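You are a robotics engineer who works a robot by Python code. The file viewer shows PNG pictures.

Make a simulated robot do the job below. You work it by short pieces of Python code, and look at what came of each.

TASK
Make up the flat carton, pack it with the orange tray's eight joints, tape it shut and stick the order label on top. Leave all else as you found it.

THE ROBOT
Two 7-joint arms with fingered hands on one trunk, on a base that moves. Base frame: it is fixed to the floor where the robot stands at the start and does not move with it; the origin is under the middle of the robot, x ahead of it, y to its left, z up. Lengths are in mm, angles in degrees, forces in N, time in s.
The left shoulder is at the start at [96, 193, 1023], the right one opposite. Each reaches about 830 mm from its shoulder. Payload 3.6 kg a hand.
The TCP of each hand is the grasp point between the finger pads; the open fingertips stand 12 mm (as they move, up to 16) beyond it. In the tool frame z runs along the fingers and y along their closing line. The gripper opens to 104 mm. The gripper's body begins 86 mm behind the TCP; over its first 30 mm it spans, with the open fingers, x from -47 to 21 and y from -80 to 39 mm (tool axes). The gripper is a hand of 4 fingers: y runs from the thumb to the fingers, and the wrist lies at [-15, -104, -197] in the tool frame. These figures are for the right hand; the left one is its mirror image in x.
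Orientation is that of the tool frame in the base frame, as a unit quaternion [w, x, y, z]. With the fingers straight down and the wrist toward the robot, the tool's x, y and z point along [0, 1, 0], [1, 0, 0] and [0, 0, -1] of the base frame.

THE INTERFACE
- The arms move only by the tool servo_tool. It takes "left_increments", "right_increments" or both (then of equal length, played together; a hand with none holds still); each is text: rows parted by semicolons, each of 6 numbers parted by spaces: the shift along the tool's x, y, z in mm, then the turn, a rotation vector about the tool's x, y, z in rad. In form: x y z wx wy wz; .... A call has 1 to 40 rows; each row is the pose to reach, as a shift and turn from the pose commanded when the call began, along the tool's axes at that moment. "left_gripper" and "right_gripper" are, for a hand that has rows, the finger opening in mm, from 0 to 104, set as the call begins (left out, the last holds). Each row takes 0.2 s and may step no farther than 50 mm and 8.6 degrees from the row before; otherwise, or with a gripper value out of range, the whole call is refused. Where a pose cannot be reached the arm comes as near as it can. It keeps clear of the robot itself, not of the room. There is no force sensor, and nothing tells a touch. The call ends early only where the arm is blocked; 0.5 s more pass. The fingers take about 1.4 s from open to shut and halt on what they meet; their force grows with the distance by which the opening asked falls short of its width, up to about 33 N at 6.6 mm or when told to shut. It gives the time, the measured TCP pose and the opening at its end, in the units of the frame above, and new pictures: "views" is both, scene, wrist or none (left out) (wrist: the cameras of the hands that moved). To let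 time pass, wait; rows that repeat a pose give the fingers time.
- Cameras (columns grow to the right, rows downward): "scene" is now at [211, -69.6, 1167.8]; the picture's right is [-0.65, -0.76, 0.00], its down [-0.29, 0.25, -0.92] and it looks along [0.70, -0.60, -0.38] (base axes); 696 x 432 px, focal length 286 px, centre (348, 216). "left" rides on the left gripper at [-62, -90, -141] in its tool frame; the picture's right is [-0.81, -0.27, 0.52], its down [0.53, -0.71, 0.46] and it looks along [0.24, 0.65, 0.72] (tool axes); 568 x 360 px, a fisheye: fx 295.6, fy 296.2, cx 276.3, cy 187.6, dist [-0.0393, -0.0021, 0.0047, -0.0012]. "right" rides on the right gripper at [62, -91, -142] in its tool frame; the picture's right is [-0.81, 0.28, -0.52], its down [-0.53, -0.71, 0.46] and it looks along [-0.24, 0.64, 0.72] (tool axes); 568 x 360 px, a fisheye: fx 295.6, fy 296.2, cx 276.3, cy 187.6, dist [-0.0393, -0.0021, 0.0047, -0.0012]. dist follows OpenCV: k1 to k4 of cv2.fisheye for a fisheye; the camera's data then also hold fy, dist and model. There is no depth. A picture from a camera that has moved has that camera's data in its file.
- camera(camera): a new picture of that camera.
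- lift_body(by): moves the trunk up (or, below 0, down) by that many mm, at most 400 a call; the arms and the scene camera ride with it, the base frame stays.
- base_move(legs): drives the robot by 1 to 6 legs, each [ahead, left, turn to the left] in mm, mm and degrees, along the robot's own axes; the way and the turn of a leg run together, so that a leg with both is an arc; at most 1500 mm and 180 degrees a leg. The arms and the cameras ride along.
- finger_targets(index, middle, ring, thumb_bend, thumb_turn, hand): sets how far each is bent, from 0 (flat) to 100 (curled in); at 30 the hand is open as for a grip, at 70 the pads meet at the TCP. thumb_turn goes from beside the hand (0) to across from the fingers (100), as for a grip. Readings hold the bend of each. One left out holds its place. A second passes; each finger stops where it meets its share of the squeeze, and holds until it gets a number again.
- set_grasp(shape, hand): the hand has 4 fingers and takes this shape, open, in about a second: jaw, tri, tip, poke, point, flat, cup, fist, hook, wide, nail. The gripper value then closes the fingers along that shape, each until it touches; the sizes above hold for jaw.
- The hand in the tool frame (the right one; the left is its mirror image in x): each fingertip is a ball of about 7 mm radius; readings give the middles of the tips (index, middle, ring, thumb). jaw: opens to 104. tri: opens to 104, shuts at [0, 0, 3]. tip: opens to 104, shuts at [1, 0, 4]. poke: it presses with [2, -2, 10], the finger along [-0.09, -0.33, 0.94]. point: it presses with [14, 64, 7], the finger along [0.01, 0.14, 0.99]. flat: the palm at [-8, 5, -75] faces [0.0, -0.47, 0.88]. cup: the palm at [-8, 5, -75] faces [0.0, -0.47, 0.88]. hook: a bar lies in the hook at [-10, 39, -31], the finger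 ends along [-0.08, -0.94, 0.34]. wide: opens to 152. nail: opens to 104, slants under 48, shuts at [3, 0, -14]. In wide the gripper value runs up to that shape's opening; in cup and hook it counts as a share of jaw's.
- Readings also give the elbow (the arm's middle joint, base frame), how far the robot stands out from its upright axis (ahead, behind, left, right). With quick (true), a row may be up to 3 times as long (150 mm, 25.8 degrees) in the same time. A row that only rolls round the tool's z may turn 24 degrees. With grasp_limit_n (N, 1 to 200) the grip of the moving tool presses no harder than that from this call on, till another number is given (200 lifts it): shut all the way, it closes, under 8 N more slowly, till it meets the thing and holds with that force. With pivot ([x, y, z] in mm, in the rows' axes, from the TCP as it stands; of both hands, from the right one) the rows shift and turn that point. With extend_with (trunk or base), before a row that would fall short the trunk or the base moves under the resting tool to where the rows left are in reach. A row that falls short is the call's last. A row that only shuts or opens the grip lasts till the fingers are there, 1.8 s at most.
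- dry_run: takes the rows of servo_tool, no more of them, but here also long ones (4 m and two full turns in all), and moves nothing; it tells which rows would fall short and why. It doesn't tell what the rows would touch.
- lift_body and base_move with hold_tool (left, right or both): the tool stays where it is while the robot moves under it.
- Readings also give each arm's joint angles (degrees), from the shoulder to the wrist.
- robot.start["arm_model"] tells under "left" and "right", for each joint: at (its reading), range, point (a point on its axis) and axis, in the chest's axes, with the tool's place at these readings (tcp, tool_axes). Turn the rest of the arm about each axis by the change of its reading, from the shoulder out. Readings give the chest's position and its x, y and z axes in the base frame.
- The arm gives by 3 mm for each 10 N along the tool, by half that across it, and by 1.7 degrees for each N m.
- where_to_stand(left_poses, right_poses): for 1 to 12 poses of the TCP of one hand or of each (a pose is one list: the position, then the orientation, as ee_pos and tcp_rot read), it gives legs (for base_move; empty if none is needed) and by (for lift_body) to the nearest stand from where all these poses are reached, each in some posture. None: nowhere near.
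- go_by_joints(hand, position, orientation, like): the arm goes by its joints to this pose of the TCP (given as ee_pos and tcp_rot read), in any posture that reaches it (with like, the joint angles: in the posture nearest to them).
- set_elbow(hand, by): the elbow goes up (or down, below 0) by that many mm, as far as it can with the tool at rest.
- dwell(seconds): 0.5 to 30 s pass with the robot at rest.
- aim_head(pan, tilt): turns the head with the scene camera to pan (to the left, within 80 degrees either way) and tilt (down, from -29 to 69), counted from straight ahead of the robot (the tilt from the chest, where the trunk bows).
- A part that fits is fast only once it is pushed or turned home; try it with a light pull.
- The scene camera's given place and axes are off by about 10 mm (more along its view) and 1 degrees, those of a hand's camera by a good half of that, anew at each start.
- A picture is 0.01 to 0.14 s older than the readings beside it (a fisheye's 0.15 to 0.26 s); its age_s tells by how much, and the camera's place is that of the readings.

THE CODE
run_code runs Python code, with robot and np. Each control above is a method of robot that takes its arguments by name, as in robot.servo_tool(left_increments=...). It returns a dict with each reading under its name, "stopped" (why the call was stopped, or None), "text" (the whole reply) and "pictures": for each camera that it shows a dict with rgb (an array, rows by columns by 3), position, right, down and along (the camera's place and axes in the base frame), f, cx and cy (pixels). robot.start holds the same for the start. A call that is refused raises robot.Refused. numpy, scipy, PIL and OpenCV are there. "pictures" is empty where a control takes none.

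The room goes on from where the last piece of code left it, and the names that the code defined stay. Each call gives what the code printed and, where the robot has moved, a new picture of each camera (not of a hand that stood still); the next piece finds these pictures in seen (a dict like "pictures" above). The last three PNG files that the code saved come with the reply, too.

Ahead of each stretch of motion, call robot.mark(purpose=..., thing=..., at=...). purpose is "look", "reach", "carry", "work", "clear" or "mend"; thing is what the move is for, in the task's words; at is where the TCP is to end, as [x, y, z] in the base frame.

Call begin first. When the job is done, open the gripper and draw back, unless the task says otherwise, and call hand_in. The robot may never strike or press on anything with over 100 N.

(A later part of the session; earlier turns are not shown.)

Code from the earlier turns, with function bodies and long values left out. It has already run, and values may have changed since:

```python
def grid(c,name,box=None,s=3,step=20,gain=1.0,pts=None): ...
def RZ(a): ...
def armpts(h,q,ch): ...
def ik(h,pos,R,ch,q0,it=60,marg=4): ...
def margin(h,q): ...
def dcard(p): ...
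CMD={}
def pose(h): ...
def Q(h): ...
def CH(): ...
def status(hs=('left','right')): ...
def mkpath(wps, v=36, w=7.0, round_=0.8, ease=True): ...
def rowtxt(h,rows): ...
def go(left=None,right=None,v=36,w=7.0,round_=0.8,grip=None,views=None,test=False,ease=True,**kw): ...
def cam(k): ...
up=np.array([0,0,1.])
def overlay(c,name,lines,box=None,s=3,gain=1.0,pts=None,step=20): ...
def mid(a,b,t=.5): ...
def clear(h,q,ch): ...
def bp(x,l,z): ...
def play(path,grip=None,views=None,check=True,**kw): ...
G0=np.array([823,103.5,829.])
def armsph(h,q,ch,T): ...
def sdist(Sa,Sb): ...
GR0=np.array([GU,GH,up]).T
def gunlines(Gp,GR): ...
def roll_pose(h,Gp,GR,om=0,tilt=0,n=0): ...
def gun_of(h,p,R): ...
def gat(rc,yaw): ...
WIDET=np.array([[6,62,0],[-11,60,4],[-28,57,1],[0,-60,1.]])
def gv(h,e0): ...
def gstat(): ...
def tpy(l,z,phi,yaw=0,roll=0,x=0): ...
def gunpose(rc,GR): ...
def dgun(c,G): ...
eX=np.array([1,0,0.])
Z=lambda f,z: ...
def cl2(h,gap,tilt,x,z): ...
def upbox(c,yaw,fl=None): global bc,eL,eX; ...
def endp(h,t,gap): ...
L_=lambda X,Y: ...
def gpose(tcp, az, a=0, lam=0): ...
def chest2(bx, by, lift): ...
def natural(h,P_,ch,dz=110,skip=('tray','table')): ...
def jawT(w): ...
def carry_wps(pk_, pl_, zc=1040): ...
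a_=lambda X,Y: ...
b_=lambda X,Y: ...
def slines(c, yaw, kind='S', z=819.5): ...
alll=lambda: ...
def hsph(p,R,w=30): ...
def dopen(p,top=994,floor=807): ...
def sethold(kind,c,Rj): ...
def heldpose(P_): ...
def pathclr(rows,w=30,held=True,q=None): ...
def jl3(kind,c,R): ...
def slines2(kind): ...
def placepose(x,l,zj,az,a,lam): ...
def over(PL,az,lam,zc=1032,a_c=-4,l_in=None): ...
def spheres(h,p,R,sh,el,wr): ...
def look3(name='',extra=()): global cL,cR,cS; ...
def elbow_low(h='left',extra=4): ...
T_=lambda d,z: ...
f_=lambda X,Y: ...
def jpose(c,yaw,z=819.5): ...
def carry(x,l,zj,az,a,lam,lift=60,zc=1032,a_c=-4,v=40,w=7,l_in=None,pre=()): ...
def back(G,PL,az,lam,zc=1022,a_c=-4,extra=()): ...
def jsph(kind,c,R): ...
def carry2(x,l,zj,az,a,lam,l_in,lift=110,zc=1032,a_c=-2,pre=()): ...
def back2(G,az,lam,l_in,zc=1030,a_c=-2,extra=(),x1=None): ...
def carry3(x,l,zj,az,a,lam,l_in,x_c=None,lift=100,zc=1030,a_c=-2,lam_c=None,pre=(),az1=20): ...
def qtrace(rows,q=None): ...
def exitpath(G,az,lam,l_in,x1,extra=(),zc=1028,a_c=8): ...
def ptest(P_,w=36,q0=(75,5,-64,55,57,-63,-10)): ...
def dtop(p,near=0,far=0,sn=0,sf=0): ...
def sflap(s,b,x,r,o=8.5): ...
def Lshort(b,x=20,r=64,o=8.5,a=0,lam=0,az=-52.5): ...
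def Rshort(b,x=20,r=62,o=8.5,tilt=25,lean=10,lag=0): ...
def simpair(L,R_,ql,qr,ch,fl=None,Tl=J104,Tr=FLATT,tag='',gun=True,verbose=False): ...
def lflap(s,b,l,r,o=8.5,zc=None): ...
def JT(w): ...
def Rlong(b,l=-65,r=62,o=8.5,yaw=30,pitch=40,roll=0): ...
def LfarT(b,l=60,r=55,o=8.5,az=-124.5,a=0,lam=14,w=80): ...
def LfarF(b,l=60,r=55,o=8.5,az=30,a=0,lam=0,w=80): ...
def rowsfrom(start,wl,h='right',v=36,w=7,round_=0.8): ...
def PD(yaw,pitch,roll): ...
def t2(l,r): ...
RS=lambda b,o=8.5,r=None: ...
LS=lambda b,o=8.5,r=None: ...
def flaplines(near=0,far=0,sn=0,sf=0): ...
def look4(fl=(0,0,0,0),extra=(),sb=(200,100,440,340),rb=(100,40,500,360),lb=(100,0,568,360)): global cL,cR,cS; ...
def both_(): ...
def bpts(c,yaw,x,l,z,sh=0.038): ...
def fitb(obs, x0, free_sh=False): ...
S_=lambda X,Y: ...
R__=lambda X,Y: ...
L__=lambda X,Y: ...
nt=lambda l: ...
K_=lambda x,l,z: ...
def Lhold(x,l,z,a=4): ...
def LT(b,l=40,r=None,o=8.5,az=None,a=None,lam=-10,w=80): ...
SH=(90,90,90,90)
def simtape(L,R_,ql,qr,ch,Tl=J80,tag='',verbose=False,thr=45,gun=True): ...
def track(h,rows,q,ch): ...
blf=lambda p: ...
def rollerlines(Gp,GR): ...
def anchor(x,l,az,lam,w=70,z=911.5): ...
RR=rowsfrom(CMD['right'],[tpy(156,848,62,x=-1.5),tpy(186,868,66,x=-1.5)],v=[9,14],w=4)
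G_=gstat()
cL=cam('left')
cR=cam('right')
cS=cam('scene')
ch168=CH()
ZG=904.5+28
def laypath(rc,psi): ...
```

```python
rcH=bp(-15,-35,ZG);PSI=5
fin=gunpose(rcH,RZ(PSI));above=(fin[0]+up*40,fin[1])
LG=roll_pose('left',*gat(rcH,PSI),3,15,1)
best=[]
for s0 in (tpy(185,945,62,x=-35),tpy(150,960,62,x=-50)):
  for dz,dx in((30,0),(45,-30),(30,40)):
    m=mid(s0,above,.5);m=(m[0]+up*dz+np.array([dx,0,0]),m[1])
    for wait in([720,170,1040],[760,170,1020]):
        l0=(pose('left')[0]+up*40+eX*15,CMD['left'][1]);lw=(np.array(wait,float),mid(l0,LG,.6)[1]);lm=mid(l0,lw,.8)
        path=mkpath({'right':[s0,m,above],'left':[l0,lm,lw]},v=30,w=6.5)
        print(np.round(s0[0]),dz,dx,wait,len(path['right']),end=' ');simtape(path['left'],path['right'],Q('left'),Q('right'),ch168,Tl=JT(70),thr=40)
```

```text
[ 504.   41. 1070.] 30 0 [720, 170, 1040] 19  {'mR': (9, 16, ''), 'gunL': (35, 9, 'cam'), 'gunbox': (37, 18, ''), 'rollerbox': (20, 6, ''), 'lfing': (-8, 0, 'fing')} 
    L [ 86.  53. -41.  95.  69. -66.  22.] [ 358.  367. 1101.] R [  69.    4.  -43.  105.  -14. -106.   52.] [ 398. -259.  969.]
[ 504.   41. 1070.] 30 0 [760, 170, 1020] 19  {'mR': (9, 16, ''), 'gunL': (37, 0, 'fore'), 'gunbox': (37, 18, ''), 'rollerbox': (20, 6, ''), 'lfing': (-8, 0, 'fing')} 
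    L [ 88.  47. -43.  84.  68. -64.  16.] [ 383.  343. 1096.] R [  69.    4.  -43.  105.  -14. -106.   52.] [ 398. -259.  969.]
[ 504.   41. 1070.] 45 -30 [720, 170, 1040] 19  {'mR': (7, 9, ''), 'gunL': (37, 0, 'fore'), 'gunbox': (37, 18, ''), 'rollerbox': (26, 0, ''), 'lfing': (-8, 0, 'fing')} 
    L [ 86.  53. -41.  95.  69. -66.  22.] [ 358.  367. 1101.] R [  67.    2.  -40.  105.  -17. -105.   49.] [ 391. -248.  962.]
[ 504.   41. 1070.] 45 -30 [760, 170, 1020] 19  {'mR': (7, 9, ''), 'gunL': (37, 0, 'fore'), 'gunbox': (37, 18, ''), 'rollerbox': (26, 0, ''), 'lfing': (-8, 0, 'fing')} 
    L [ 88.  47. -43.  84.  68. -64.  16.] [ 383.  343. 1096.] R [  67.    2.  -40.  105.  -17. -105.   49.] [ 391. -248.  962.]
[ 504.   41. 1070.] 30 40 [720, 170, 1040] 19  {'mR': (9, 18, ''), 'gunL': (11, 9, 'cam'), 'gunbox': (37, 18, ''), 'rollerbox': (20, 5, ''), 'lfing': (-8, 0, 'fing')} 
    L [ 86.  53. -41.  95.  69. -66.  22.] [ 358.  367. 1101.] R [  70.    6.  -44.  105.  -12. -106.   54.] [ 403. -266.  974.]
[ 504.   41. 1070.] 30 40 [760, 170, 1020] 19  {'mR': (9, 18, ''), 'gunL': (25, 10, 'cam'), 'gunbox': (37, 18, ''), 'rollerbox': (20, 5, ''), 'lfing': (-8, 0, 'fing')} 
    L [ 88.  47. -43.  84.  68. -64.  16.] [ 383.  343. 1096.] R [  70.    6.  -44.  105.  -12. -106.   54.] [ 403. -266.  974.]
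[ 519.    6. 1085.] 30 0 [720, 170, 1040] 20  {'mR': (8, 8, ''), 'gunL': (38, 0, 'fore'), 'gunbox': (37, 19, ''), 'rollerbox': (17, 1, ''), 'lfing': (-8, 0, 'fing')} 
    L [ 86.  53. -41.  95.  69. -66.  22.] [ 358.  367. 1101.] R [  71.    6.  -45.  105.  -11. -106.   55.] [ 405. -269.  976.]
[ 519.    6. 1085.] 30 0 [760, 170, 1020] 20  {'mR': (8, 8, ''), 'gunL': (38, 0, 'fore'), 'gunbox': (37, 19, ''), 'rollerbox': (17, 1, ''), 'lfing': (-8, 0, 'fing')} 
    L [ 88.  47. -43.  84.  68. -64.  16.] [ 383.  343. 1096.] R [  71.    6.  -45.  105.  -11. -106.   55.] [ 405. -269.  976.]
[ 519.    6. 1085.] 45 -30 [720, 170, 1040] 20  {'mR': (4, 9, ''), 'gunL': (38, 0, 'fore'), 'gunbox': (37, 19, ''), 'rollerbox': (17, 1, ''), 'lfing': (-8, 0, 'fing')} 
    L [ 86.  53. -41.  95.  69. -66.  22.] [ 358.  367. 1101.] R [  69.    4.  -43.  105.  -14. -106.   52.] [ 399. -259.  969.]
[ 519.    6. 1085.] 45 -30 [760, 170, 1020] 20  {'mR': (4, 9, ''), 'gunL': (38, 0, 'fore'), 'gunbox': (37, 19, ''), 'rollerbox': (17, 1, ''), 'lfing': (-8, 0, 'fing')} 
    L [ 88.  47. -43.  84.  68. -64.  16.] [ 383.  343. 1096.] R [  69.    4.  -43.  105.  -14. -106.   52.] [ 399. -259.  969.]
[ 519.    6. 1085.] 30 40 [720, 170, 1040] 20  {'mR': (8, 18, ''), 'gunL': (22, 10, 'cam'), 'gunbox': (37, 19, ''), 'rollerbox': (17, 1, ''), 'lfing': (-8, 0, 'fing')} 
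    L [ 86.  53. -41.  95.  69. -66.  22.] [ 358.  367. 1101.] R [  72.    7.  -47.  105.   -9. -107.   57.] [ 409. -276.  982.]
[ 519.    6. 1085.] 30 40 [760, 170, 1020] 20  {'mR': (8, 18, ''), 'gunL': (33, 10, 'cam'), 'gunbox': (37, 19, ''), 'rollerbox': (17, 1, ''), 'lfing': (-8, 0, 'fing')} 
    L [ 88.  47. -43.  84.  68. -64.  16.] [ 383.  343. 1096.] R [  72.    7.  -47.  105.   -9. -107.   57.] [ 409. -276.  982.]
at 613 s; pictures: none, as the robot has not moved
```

```python
s0=tpy(186,942,62,x=-33)
RR=rowsfrom(CMD['right'],[s0],v=24);simtape([pose('left')],RR,Q('left'),Q('right'),CH(),Tl=JT(70),thr=40)
robot.mark(purpose='carry',thing='tape gun',at=[float(x) for x in fin[0]])
play({'right':RR});G_=gstat();print(gv('left',np.zeros(3)))
cL=cam('left');grid(cL,'l.png',None,2.4,gain=1.6)
cS=cam('scene');grid(cS,'s.png',(160,100,420,340),4.5,gain=1.3)
```

```text
{'mR': (18, 0, ''), 'gunL': (36, 0, 'fore'), 'rollerbox': (26, 1, ''), 'lfing': (-3, 0, 'fing')} 
    L [ 77.  31. -42.  73.  95. -66. -14.] [ 400.  272. 1025.] R [ 38.  -3. -74. 123. -78. -85. 139.] [ 239. -211.  883.]
roller [-32.2 186.  941.7] phi 62.1 ('give x,l,z', array([ 0.6, -0.3, -0.3]), 'rot', array([ 0.1, -0.1,  0.1])) q [ 44.  -2. -78. 123. -75. -92. 141.] w 106.8
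('give x,l,z', array([ 0.2, -1.4, 11.6]), 'rot', array([0.6, 0.2, 0.2]))
at 616 s; pictures: scene, right, l.png, s.png
```

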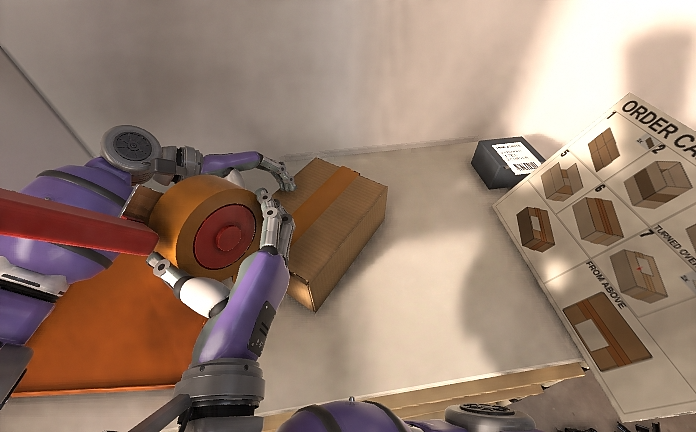

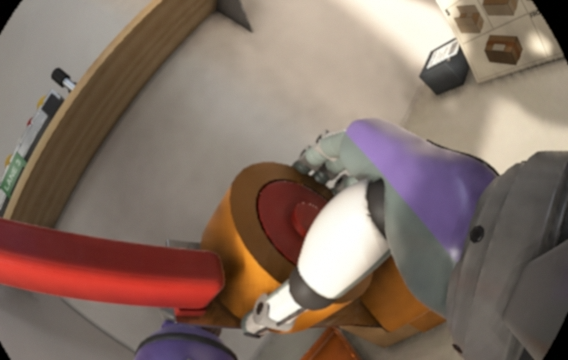

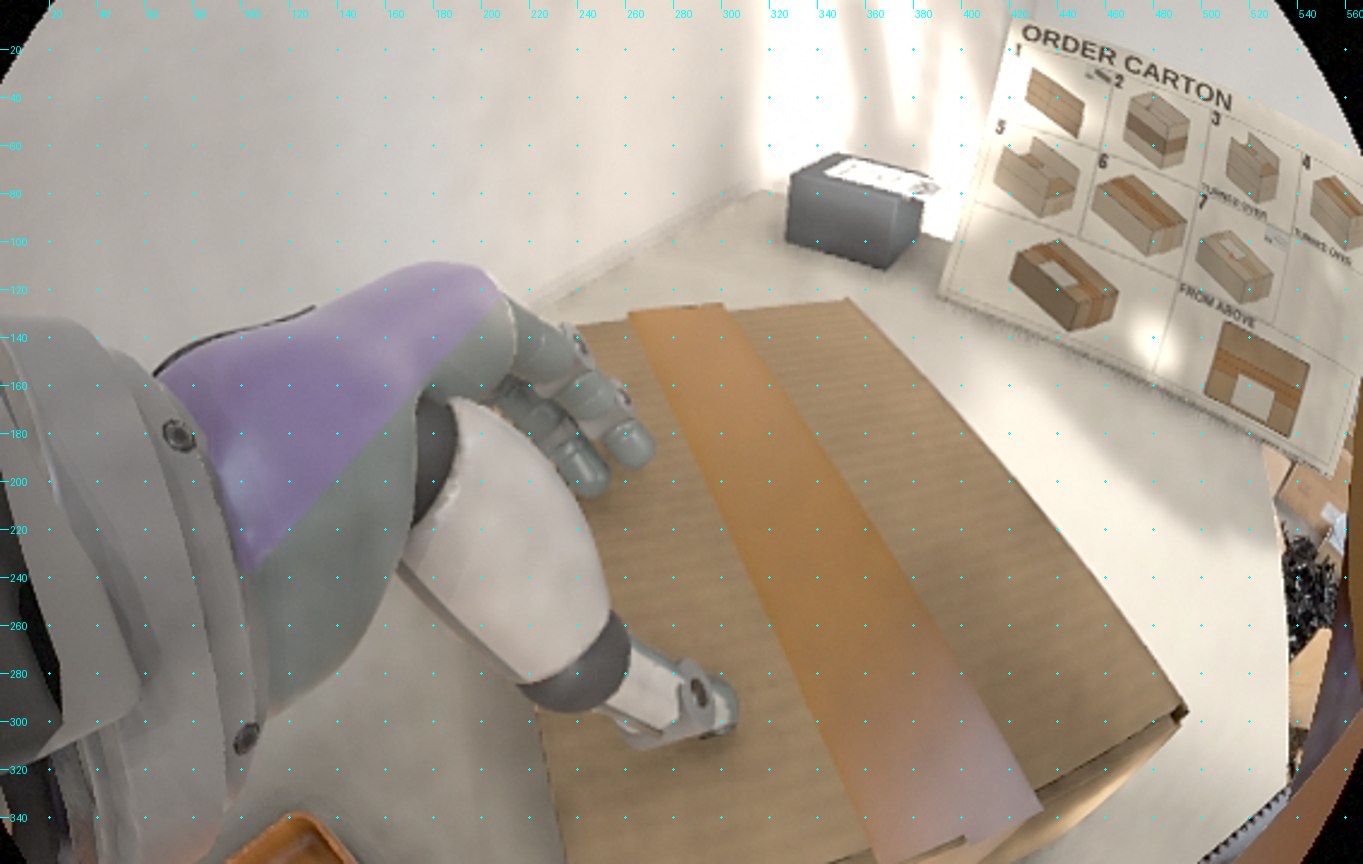

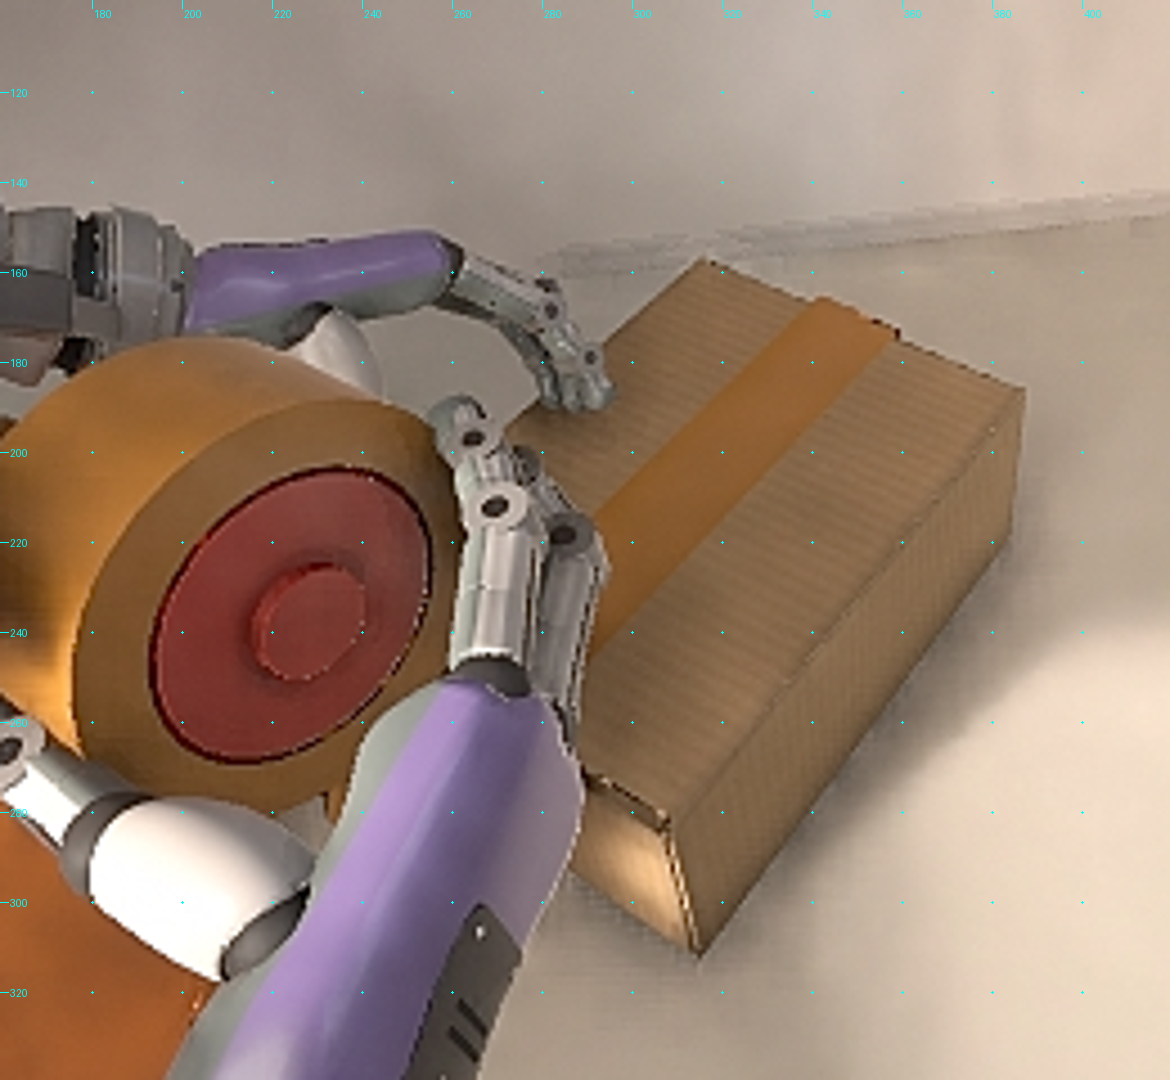

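```python
m=mid(s0,above,.5);m=(m[0]+up*34+np.array([-12,0,0]),m[1]);s1=mid(s0,m,.5);s1=(s1[0]+up*6,s1[1])
l0=(pose('left')[0]+up*40+eX*15,CMD['left'][1]);lw=(np.array([740,160,1040.]),mid(l0,LG,.7)[1]);lm=mid(l0,lw,.8)
path=mkpath({'right':[s1,m,above],'left':[l0,lm,lw]},v=30,w=6.5)
ql,qr=simtape(path['left'],path['right'],Q('left'),Q('right'),ch168,Tl=JT(70),thr=40);print(len(path['left']))
simtape([lw],rowsfrom(above,[fin]),ql,qr,ch168,Tl=JT(70),thr=40)
print(robot.dry_run(**{h+'_increments':rowtxt(h,path[h]) for h in path})['text'][:300])
```

```text
{'mR': (7, 14, ''), 'gunL': (39, 9, 'cam'), 'gunbox': (37, 18, ''), 'rollerbox': (24, 3, ''), 'lfing': (-8, 0, 'fing')} 
    L [ 89.  50. -45.  95.  59. -68.  30.] [ 375.  353. 1102.] R [  73.    8.  -47.  105.   -9. -107.   58.] [ 410. -277.  983.]
19
 {'mR': (9, 0, ''), 'gunbox': (-4, 2, ''), 'rollerbox': (-9, 2, ''), 'rfing': (0, 2, 'fing')} 
    L [ 89.  50. -45.  95.  59. -68.  30.] [ 375.  353. 1102.] R [  69.    9.  -49.  104.  -11. -102.   60.] [ 395. -284.  967.]
every row is in reach
left fingertips at the last pose, as now bent (base frame): [[781.0, 148.0, 1047.0], [783.0, 164.0, 1045.0], [785.0, 181.0, 1046.0], [698.0, 162.0, 1032.0]]
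right fingertips at the last pose, as now bent (base frame): [[741.0, -112.0, 992.0], [736.0, -128.0, 990.0], [727.0, -14
at 616 s; pictures: scene
```

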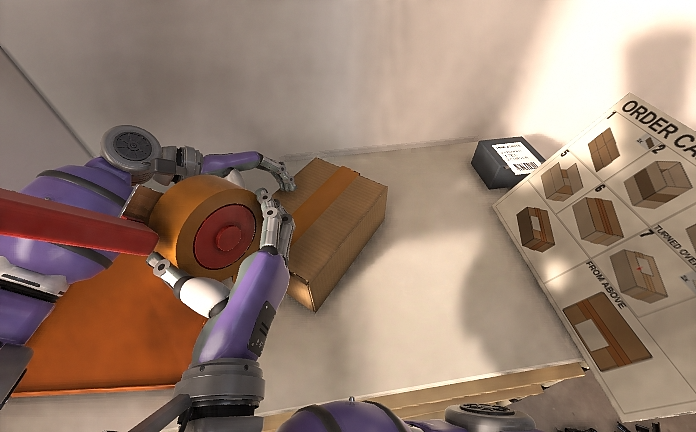

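```python
play(path);status();G_=gun_of('right',*pose('right'))
cL=cam('left');overlay(cL,'l.png',gunlines(*G_),None,2.4,gain=1.6)
cR=cam('right');overlay(cR,'r.png',gunlines(*G_),None,2.4,gain=1.6)
cS=cam('scene');overlay(cS,'s.png',gunlines(*G_)+flaplines(*SH),(160,100,420,340),4.5,gain=1.3)
```

```text
left tcp [ 741.2  159.2 1042. ] err [ 1.2 -0.8  2. ] rot [ 0.3 -0.  -0.5] q [ 89.  49. -44.  95.  59. -68.  30.] el [376.0, 350.5, 1099.9] w 69.0 {}
right tcp [680.2 -96.9 973.7] err [-0.7 -0.   0.4] rot [0.2 0.2 0.1] q [  72.    8.  -47.  106.   -9. -107.   57.] el [411.3, -277.8, 979.1] w 106.8 {}
t 620.0 base [105.5, -65.5, 0.1] chest [156.8, -64.3, 1194.2]
at 620 s; pictures: scene, right, left, l.png, r.png, s.png
```

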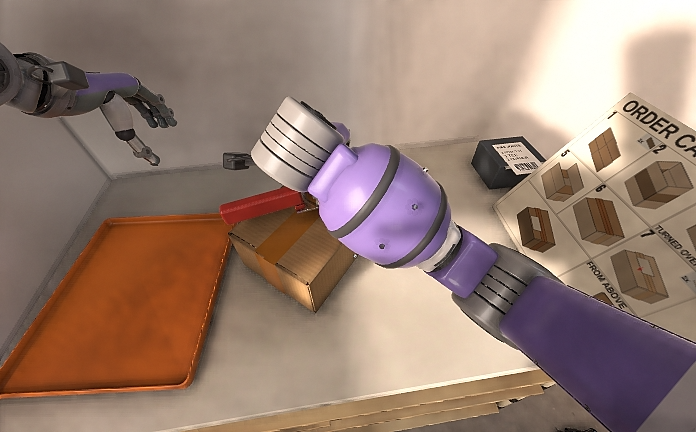

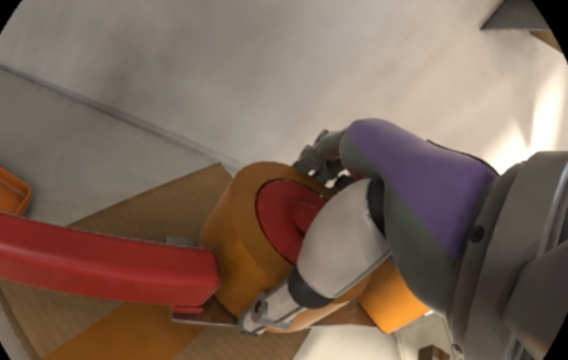

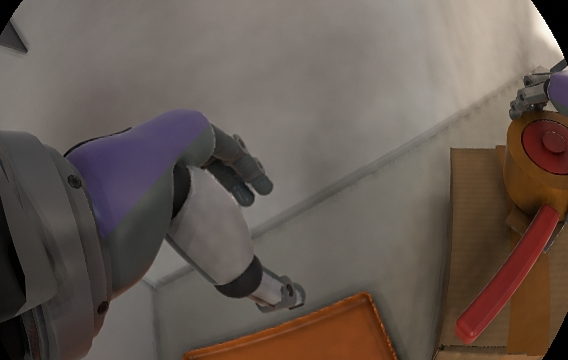

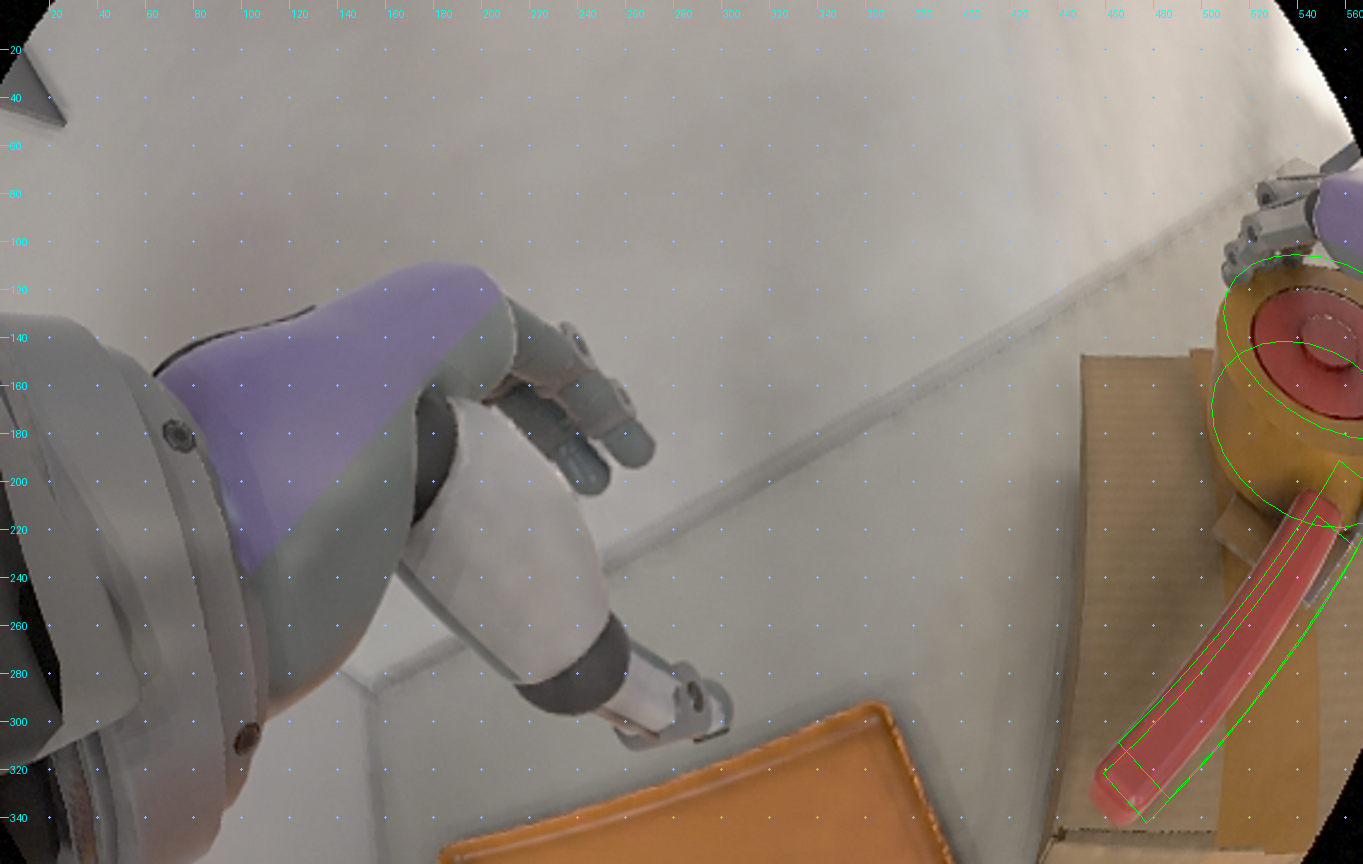

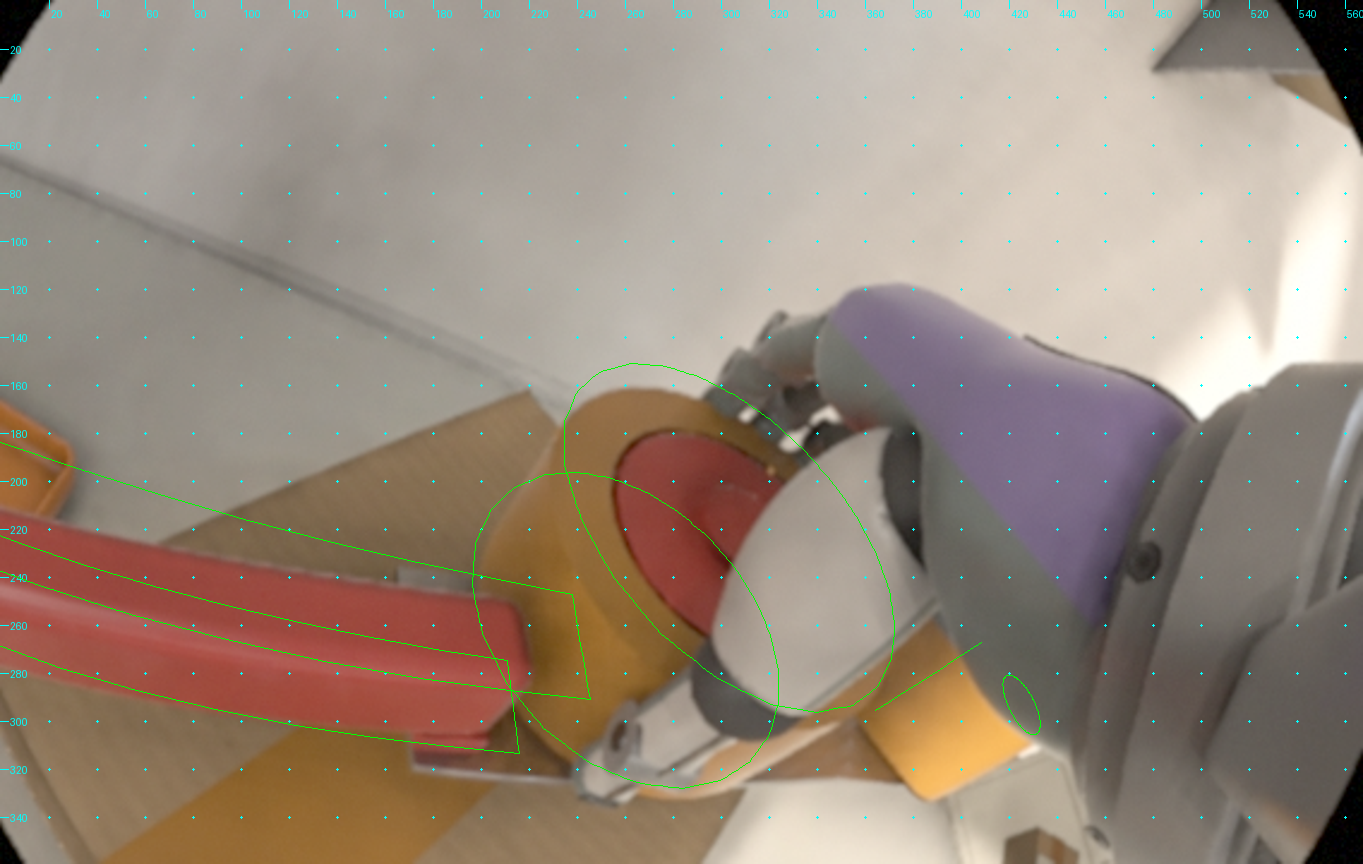

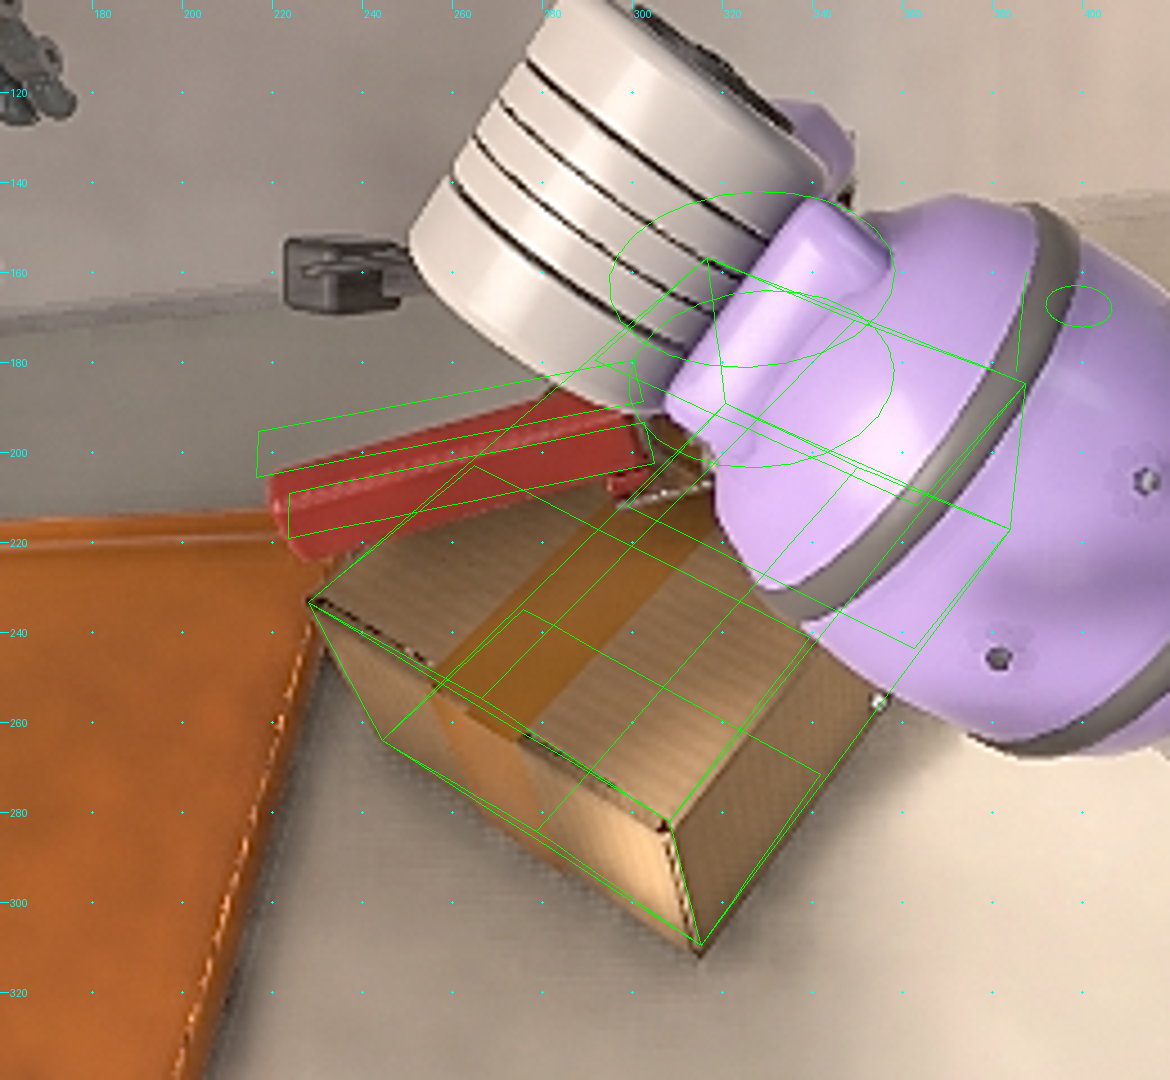

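```python
robot.mark(purpose='carry',thing='tape gun',at=[float(x) for x in fin[0]])
go(right=[(fin[0]+up*9,fin[1]),(fin[0]+up*0.0,fin[1])],v=[16,6],round_=0.3);print(gv('right',np.zeros(3)))
cR=cam('right');cL=cam('left');G_=gun_of('right',*pose('right'))
overlay(cL,'l.png',gunlines(*G_),(400,60,568,360),3.5,gain=1.6);overlay(cR,'r.png',gunlines(*G_),None,2.4,gain=1.6)
```

```text
('give x,l,z', array([ 0.8, -1.5,  5.6]), 'rot', array([ 1. , -0. ,  0.1]))
at 622 s; pictures: scene, right, l.png, r.png
```

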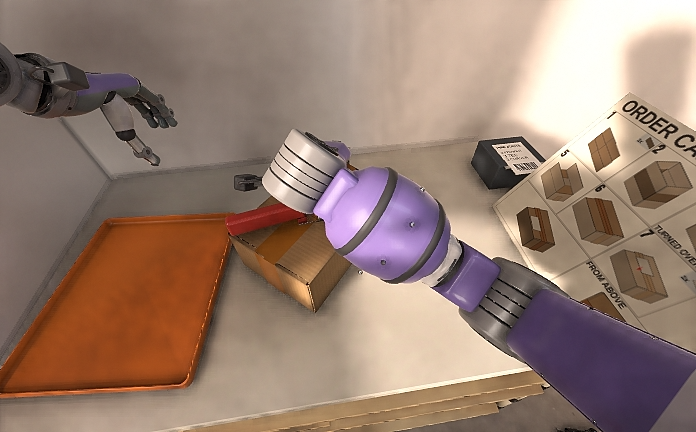

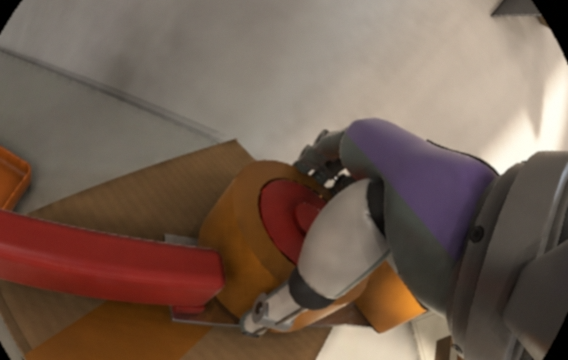

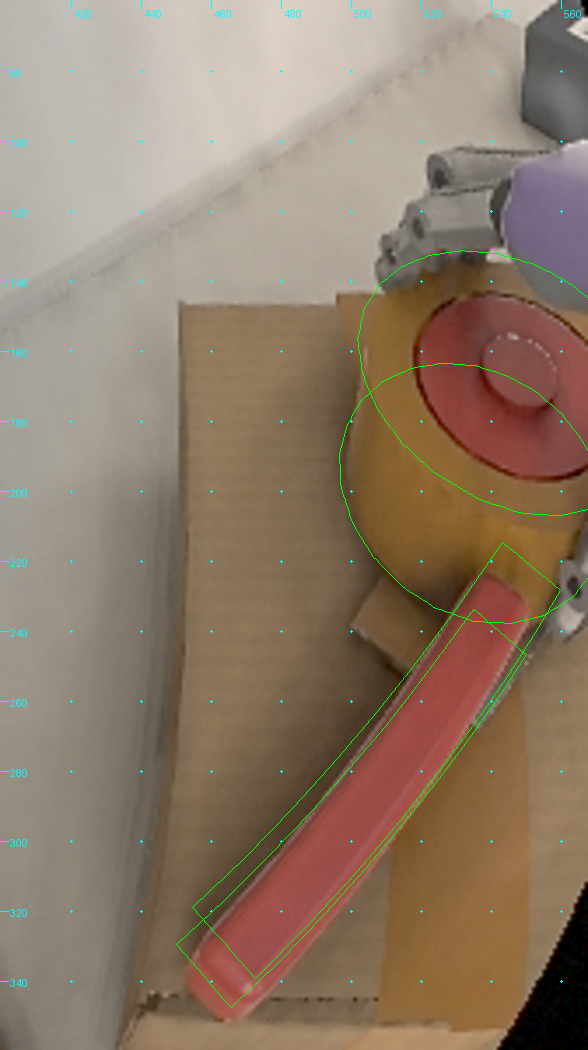

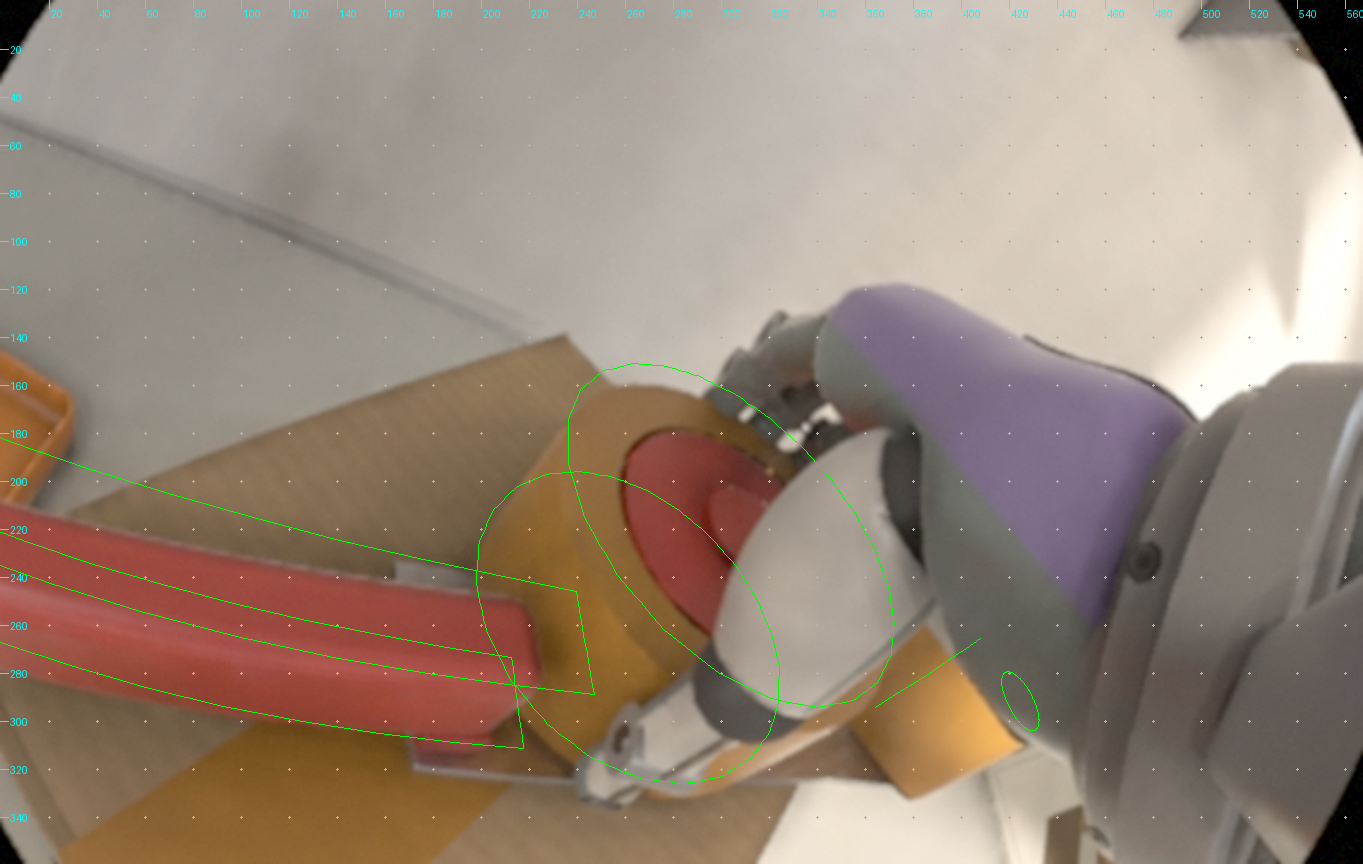

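```python
def HP(p,A,th,roll=0):
    z=RZ(A)@np.array([np.cos(np.radians(th)),0,-np.sin(np.radians(th))]);y=RZ(A)@np.array([np.sin(np.radians(th)),0,np.cos(np.radians(th))])
    R=np.array([np.cross(y,z),y,z]).T@RZ(roll);return np.array(p,float)-R@np.array([1,0,3.]),R
TT=np.array([[5,7,4.],[-11,10,-30],[-28,10,-32],[0,-8,3]])
for lift in(168,145):
  ch=chest2(105.5,-65.5,lift)
  for A in(-60,-75,-90):
    for th in(25,35):
        P_=HP((736,-534,870),A,th);pre_=(P_[0]-RZ(A)@np.array([70,0,0.]),P_[1]);up0=(fin[0]+up*75,fin[1]);m=mid(up0,pre_,.55);m=(m[0]+up*50,m[1])
        rows=rowsfrom(CMD['right'],[up0,m,pre_,P_]);q,m_,W_=track('right',rows,Q('right'),ch)
        S=armsph('right',q,ch,TT);print(lift,A,th,len(rows),m_,W_,np.round(q),np.round(armpts('right',q,ch)[3]),'card',min((round(dcard(c)-r),n) for c,r,n in S),'box',min((round(dtop(c,*SH)-r),n) for c,r,n in S))
cS=cam('scene');grid(cS,'s.png',(455,115,575,215),9,gain=1.0,step=10)
```

```text
168 -60 25 18 4 {'card': 37, 'table': 11} [ 63.  33. -54.  59. -53. -83. 113.] [ 352. -407.  977.] card (5, 'fing') box (102, 'cam')
168 -60 35 18 4 {'card': 37, 'table': 50} [ 62.  36. -48.  68. -44. -81. 103.] [ 342. -422.  981.] card (5, 'fing') box (101, 'cam')
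168 -75 25 18 3 {'card': 48, 'table': 11} [ 73.  20. -55.  34. -50. -90. 114.] [ 405. -340.  993.] card (14, 'fing') box (61, 'fore')
168 -75 35 18 2 {'card': 48, 'table': 50} [ 71.  25. -50.  49. -43. -90. 105.] [ 392. -368.  992.] card (13, 'fing') box (62, 'fore')
168 -90 25 19 -31 {'table': 29} [ 78.  13. -50.  23. -49. -97. 112.] [ 428. -306. 1011.] card (9, 'fing') box (39, 'fore')
168 -90 35 18 -16 {'card': 58, 'table': 58} [ 79.  14. -43.  27. -48. -93. 108.] [ 432. -312. 1018.] card (21, 'fing') box (43, 'fore')
145 -60 25 18 1 {'card': 37, 'table': 11} [ 62.  35. -47.  68. -55. -83. 106.] [ 343. -420.  948.] card (5, 'fing') box (102, 'cam')
145 -60 35 18 1 {'card': 37, 'table': 47} [ 60.  36. -39.  75. -47. -80.  96.] [ 335. -426.  947.] card (5, 'fing') box (101, 'cam')
145 -75 25 18 1 {'card': 48, 'table': 11} [ 71.  24. -46.  49. -56. -92. 105.] [ 392. -364.  956.] card (14, 'fing') box (61, 'fore')
145 -75 35 18 1 {'card': 48, 'table': 49} [ 69.  26. -39.  59. -50. -90.  97.] [ 383. -377.  954.] card (13, 'fing') box (62, 'fore')
145 -90 25 19 -16 {'table': 18} [ 89.   6. -42.   3. -58. -91. 118.] [ 462. -268. 1022.] card (23, 'fing') box (40, 'fore')
145 -90 35 18 1 {'card': 58, 'table': 51} [ 86.  11. -35.  20. -55. -92. 108.] [ 452. -298. 1009.] card (22, 'fing') box (46, 'fore')
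at 622 s; pictures: s.png
```

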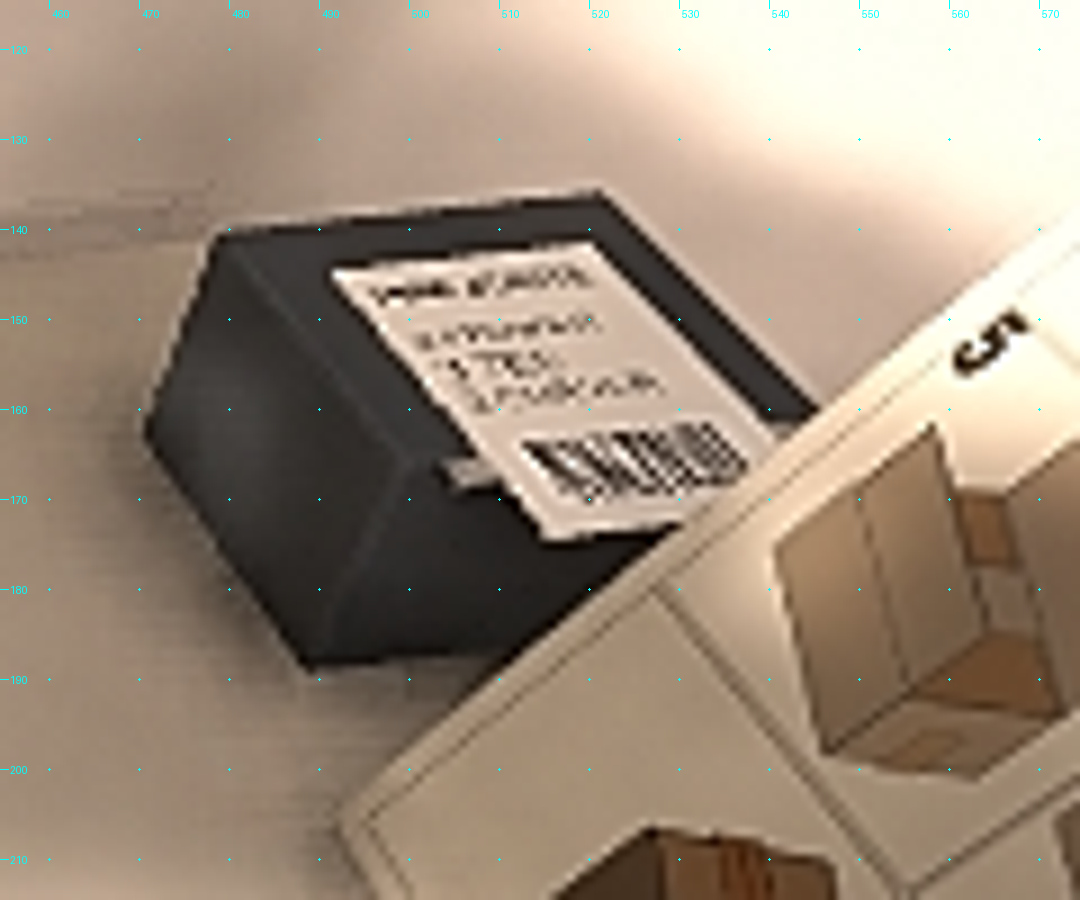

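```python
Gh=gun_of('right',*pose('right'))
P_=HP((730,-534,870),-72,30);preL=(P_[0]-RZ(-72)@np.array([105,0,0.])+up*45,P_[1])
up0=(fin[0]+up*70,fin[1])
for dz,dv in((30,(0,0)),(45,(30,-20)),(20,(40,-30))):
    m=mid(up0,preL,.45);m=(m[0]+up*dz+np.array([*dv,0]),m[1])
    rows=rowsfrom(CMD['right'],[up0,m,preL],v=[20,36,36]);q=Q('right');dg=999;db=999;mm=99
    for i,P2 in enumerate(rows):
        q,e=ik('right',*P2,ch168,q,it=25,marg=1);S=armsph('right',q,ch168,WIDET);mm=min(mm,margin('right',q))
        if i>3: dg=min(dg,min(dgun(c,Gh)-r for c,r,n in S));db=min(db,min(dtop(c,*SH)-r for c,r,n in S))
    print(dz,dv,len(rows),round(mm),round(dg),round(db),np.round(q),clear('right',q,ch168))
```

```text
30 (0, 0) 16 2 -30 -10 [  67.   27.  -55.   75.  -49. -109.   94.] {'card': (102, 'fore'), 'lwall': (653, 'fore'), 'bwall': (239, 'cam'), 'sill': (685, 'upper'), 'table': (76, 'fore'), 'shelf': (407, 'palm'), 'tray': (325, 'fore')}
45 (30, -20) 16 4 -30 -10 [  66.   27.  -54.   75.  -49. -108.   94.] {'card': (102, 'fore'), 'lwall': (653, 'fore'), 'bwall': (239, 'cam'), 'sill': (685, 'upper'), 'table': (75, 'fore'), 'shelf': (407, 'palm'), 'tray': (325, 'fore')}
20 (40, -30) 17 5 -30 -10 [  66.   26.  -54.   75.  -50. -108.   93.] {'card': (102, 'fore'), 'lwall': (653, 'fore'), 'bwall': (239, 'cam'), 'sill': (684, 'upper'), 'table': (75, 'fore'), 'shelf': (407, 'palm'), 'tray': (325, 'fore')}
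at 622 s; pictures: none, as the robot has not moved
```

```python
print(WIDET)
def chk(rows,T,G,h='right',q=None,ch=None,pr=True):
    q=Q(h) if q is None else q;ch=ch or CH()
    for i,P2 in enumerate(rows):
        q,e=ik(h,*P2,ch,q,it=25,marg=1);S=armsph(h,q,ch,T)
        if pr: print(i,np.round(P2[0]),np.round(q),round(margin(h,q)),round(e),'gun',min((round(dgun(c,G)-r),n) for c,r,n in S) if G else '','box',min((round(dtop(c,*SH)-r),n) for c,r,n in S),{k:v for k,v in clear(h,q,ch).items() if v[0]<45})
    return q
up0=(fin[0]+up*72,fin[1]);m0=mid(up0,preL,.15);m0=(np.array([715,-190,1012.]),m0[1]);m=mid(up0,preL,.6);m=(np.array([725,-340,965.]),m[1])
rows=rowsfrom(CMD['right'],[up0,m0,m,preL],v=[24,36,36,36],round_=0.5);q=chk(rows,WIDET,Gh)
```

```text
[[  6.  62.   0.]
 [-11.  60.   4.]
 [-28.  57.   1.]
 [  0. -60.   1.]]
0 [681. -97. 939.] [  69.    9.  -49.  104.  -10. -103.   60.] 12 0 gun (-7, 'fing') box (7, 'fing') {}
1 [681. -97. 955.] [  71.    9.  -48.  105.   -9. -105.   59.] 10 0 gun (2, 'fing') box (23, 'fing') {}
2 [681. -97. 977.] [  73.    8.  -47.  106.   -8. -108.   57.] 7 0 gun (8, 'fing') box (46, 'fing') {}
3 [682. -99. 999.] [  76.    7.  -46.  106.   -7. -110.   56.] 5 0 gun (21, 'fing') box (67, 'fing') {}
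4 [ 690. -122. 1007.] [  76.    9.  -45.  107.   -8. -110.   55.] 5 0 gun (18, 'fing') box (74, 'fing') {}
5 [ 702. -153. 1009.] [  76.   13.  -44.  107.   -9. -109.   55.] 6 0 gun (18, 'fing') box (74, 'fing') {}
6 [ 712. -185. 1011.] [  76.   16.  -44.  106.  -10. -107.   55.] 8 0 gun (27, 'fing') box (73, 'fing') {}
7 [ 717. -218. 1003.] [  75.   19.  -45.  106.  -14. -106.   57.] 9 0 gun (8, 'fing') box (62, 'fing') {}
8 [ 719. -250.  993.] [  73.   22.  -46.  105.  -19. -105.   60.] 10 0 gun (5, 'fing') box (50, 'fing') {}
9 [ 721. -282.  983.] [  71.   24.  -47.  103.  -24. -104.   64.] 11 0 gun (28, 'fing') box (48, 'fing') {}
10 [ 723. -314.  973.] [  70.   26.  -48.  100.  -29. -103.   68.] 12 0 gun (36, 'cam') box (63, 'fing') {}
11 [ 723. -344.  963.] [  69.   27.  -49.   96.  -34. -103.   72.] 12 0 gun (21, 'cam') box (69, 'cam') {}
12 [ 717. -367.  951.] [  67.   28.  -51.   93.  -39. -104.   77.] 11 0 gun (0, 'cam') box (45, 'cam') {}
13 [ 710. -389.  939.] [  66.   28.  -52.   88.  -44. -105.   82.] 10 0 gun (-15, 'cam') box (21, 'cam') {}
14 [ 702. -411.  928.] [  65.   27.  -52.   82.  -48. -106.   87.] 9 0 gun (-22, 'fore') box (-2, 'cam') {}
15 [ 697. -427.  919.] [  65.   26.  -52.   77.  -50. -107.   91.] 8 0 gun (-28, 'fore') box (-8, 'cam') {}
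16 [ 696. -432.  916.] [  65.   26.  -52.   75.  -51. -108.   92.] 7 0 gun (-30, 'fore') box (-4, 'cam') {}
at 622 s; pictures: none, as the robot has not moved
```

```python
WR=HP((715,-490,985),-50,48)
m0=mid(up0,WR,.2);m0=(np.array([715,-200,1022.]),m0[1]);up0=(fin[0]+up*74,fin[1])
rowsR=rowsfrom(CMD['right'],[up0,m0,WR],v=[24,36,40],round_=0.5);qr=chk(rowsR,np.array([[6,76,-6],[-11,76,-4],[-28,74,-8],[0,-76,-4.]]),Gh)
LG=roll_pose('left',*Gh,3,15,1);LH=(LG[0]+up*80,LG[1])
rowsL=rowsfrom(CMD['left'],[LH,LG],h='left',v=[40,24]);ql=chk(rowsL,WIDET,Gh,'left')
print(sdist(armsph('left',ql,CH(),WIDET),armsph('right',qr,CH(),WIDET)))
```

```text
0 [681. -97. 939.] [  69.    9.  -49.  104.  -10. -103.   60.] 12 0 gun (7, 'fing') box (8, 'fing') {}
1 [681. -97. 956.] [  71.    9.  -48.  105.   -9. -105.   59.] 10 0 gun (17, 'fing') box (24, 'fing') {}
2 [681. -97. 979.] [  73.    8.  -47.  106.   -8. -108.   57.] 7 0 gun (23, 'fing') box (47, 'fing') {}
3 [ 682.  -99. 1001.] [  76.    7.  -46.  106.   -7. -110.   56.] 5 0 gun (34, 'fing') box (69, 'fing') {}
4 [ 689. -122. 1011.] [  76.    9.  -44.  107.   -7. -110.   55.] 5 0 gun (30, 'fing') box (78, 'fing') {}
5 [ 700. -154. 1015.] [  76.   13.  -43.  108.   -7. -109.   54.] 6 0 gun (30, 'fing') box (80, 'fing') {}
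6 [ 710. -187. 1020.] [  76.   16.  -41.  108.   -6. -107.   53.] 8 0 gun (36, 'fing') box (83, 'fing') {}
7 [ 715. -223. 1019.] [  75.   20.  -40.  109.   -8. -105.   54.] 10 0 gun (28, 'fing') box (80, 'fing') {}
8 [ 715. -261. 1015.] [  72.   25.  -39.  111.   -9. -103.   55.] 12 0 gun (17, 'fing') box (79, 'fing') {}
9 [ 714. -299. 1010.] [  70.   29.  -37.  111.  -11. -101.   57.] 14 0 gun (34, 'fing') box (85, 'fing') {}
10 [ 714. -338. 1005.] [ 67.  33. -36. 111. -13. -98.  59.] 17 0 gun (65, 'fing') box (101, 'fing') {}
11 [ 714. -376. 1001.] [ 65.  37. -35. 111. -16. -95.  62.] 20 0 gun (84, 'cam') box (126, 'fing') {}
12 [ 713. -414.  996.] [ 62.  40. -33. 109. -18. -92.  65.] 23 0 gun (76, 'cam') box (141, 'cam') {}
13 [ 713. -452.  992.] [ 60.  43. -32. 106. -20. -89.  69.] 26 0 gun (79, 'cam') box (138, 'cam') {'card': (39, 'fore')}
14 [ 713. -480.  988.] [ 58.  45. -31. 104. -22. -86.  72.] 29 0 gun (87, 'cam') box (140, 'cam') {'card': (33, 'fore')}
15 [ 713. -489.  987.] [ 58.  45. -31. 103. -22. -85.  73.] 30 0 gun (92, 'cam') box (142, 'cam') {'card': (31, 'fore')}
0 [ 738.  151. 1039.] [ 88.  49. -45.  97.  57. -69.  33.] 46 0 gun (111, 'fing') box (138, 'fing') {}
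1 [ 733.  126. 1038.] [ 89.  47. -46. 100.  51. -72.  39.] 43 0 gun (90, 'fing') box (123, 'fing') {}
2 [ 726.   89. 1035.] [ 90.  42. -49. 104.  44. -77.  47.] 38 0 gun (67, 'fing') box (110, 'fing') {}
3 [ 719.   53. 1032.] [ 91.  37. -52. 106.  38. -82.  53.] 33 0 gun (57, 'fing') box (104, 'fing') {}
4 [ 711.   16. 1030.] [ 92.  31. -56. 107.  32. -88.  59.] 27 0 gun (51, 'fing') box (101, 'fing') {}
5 [ 704.  -20. 1027.] [ 94.  25. -59. 106.  27. -93.  64.] 22 0 gun (48, 'fing') box (98, 'fing') {}
6 [ 697.  -57. 1024.] [ 95.  18. -63. 104.  23. -98.  68.] 17 0 gun (42, 'fing') box (95, 'fing') {}
7 [ 690.  -90. 1020.] [  96.   12.  -66.  100.   20. -102.   71.] 13 0 gun (34, 'fing') box (89, 'fing') {}
8 [ 687. -106. 1006.] [  95.    9.  -68.   98.   17. -103.   73.] 12 0 gun (23, 'fing') box (75, 'fing') {}
9 [ 687. -107.  984.] [  93.    9.  -69.   98.   15. -101.   74.] 14 0 gun (6, 'fing') box (53, 'fing') {}
10 [ 687. -107.  962.] [ 91.  10. -71.  97.  14. -99.  75.] 16 0 gun (-5, 'fing') box (31, 'fing') {}
11 [ 687. -107.  946.] [ 90.  10. -72.  97.  12. -97.  76.] 18 0 gun (-5, 'fing') box (15, 'fing') {}
12 [ 687. -107.  941.] [ 89.  10. -72.  96.  12. -97.  76.] 18 0 gun (-5, 'fing') box (10, 'fing') {}
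(74, 'cam', 'fore')
at 622 s; pictures: none, as the robot has not moved
```

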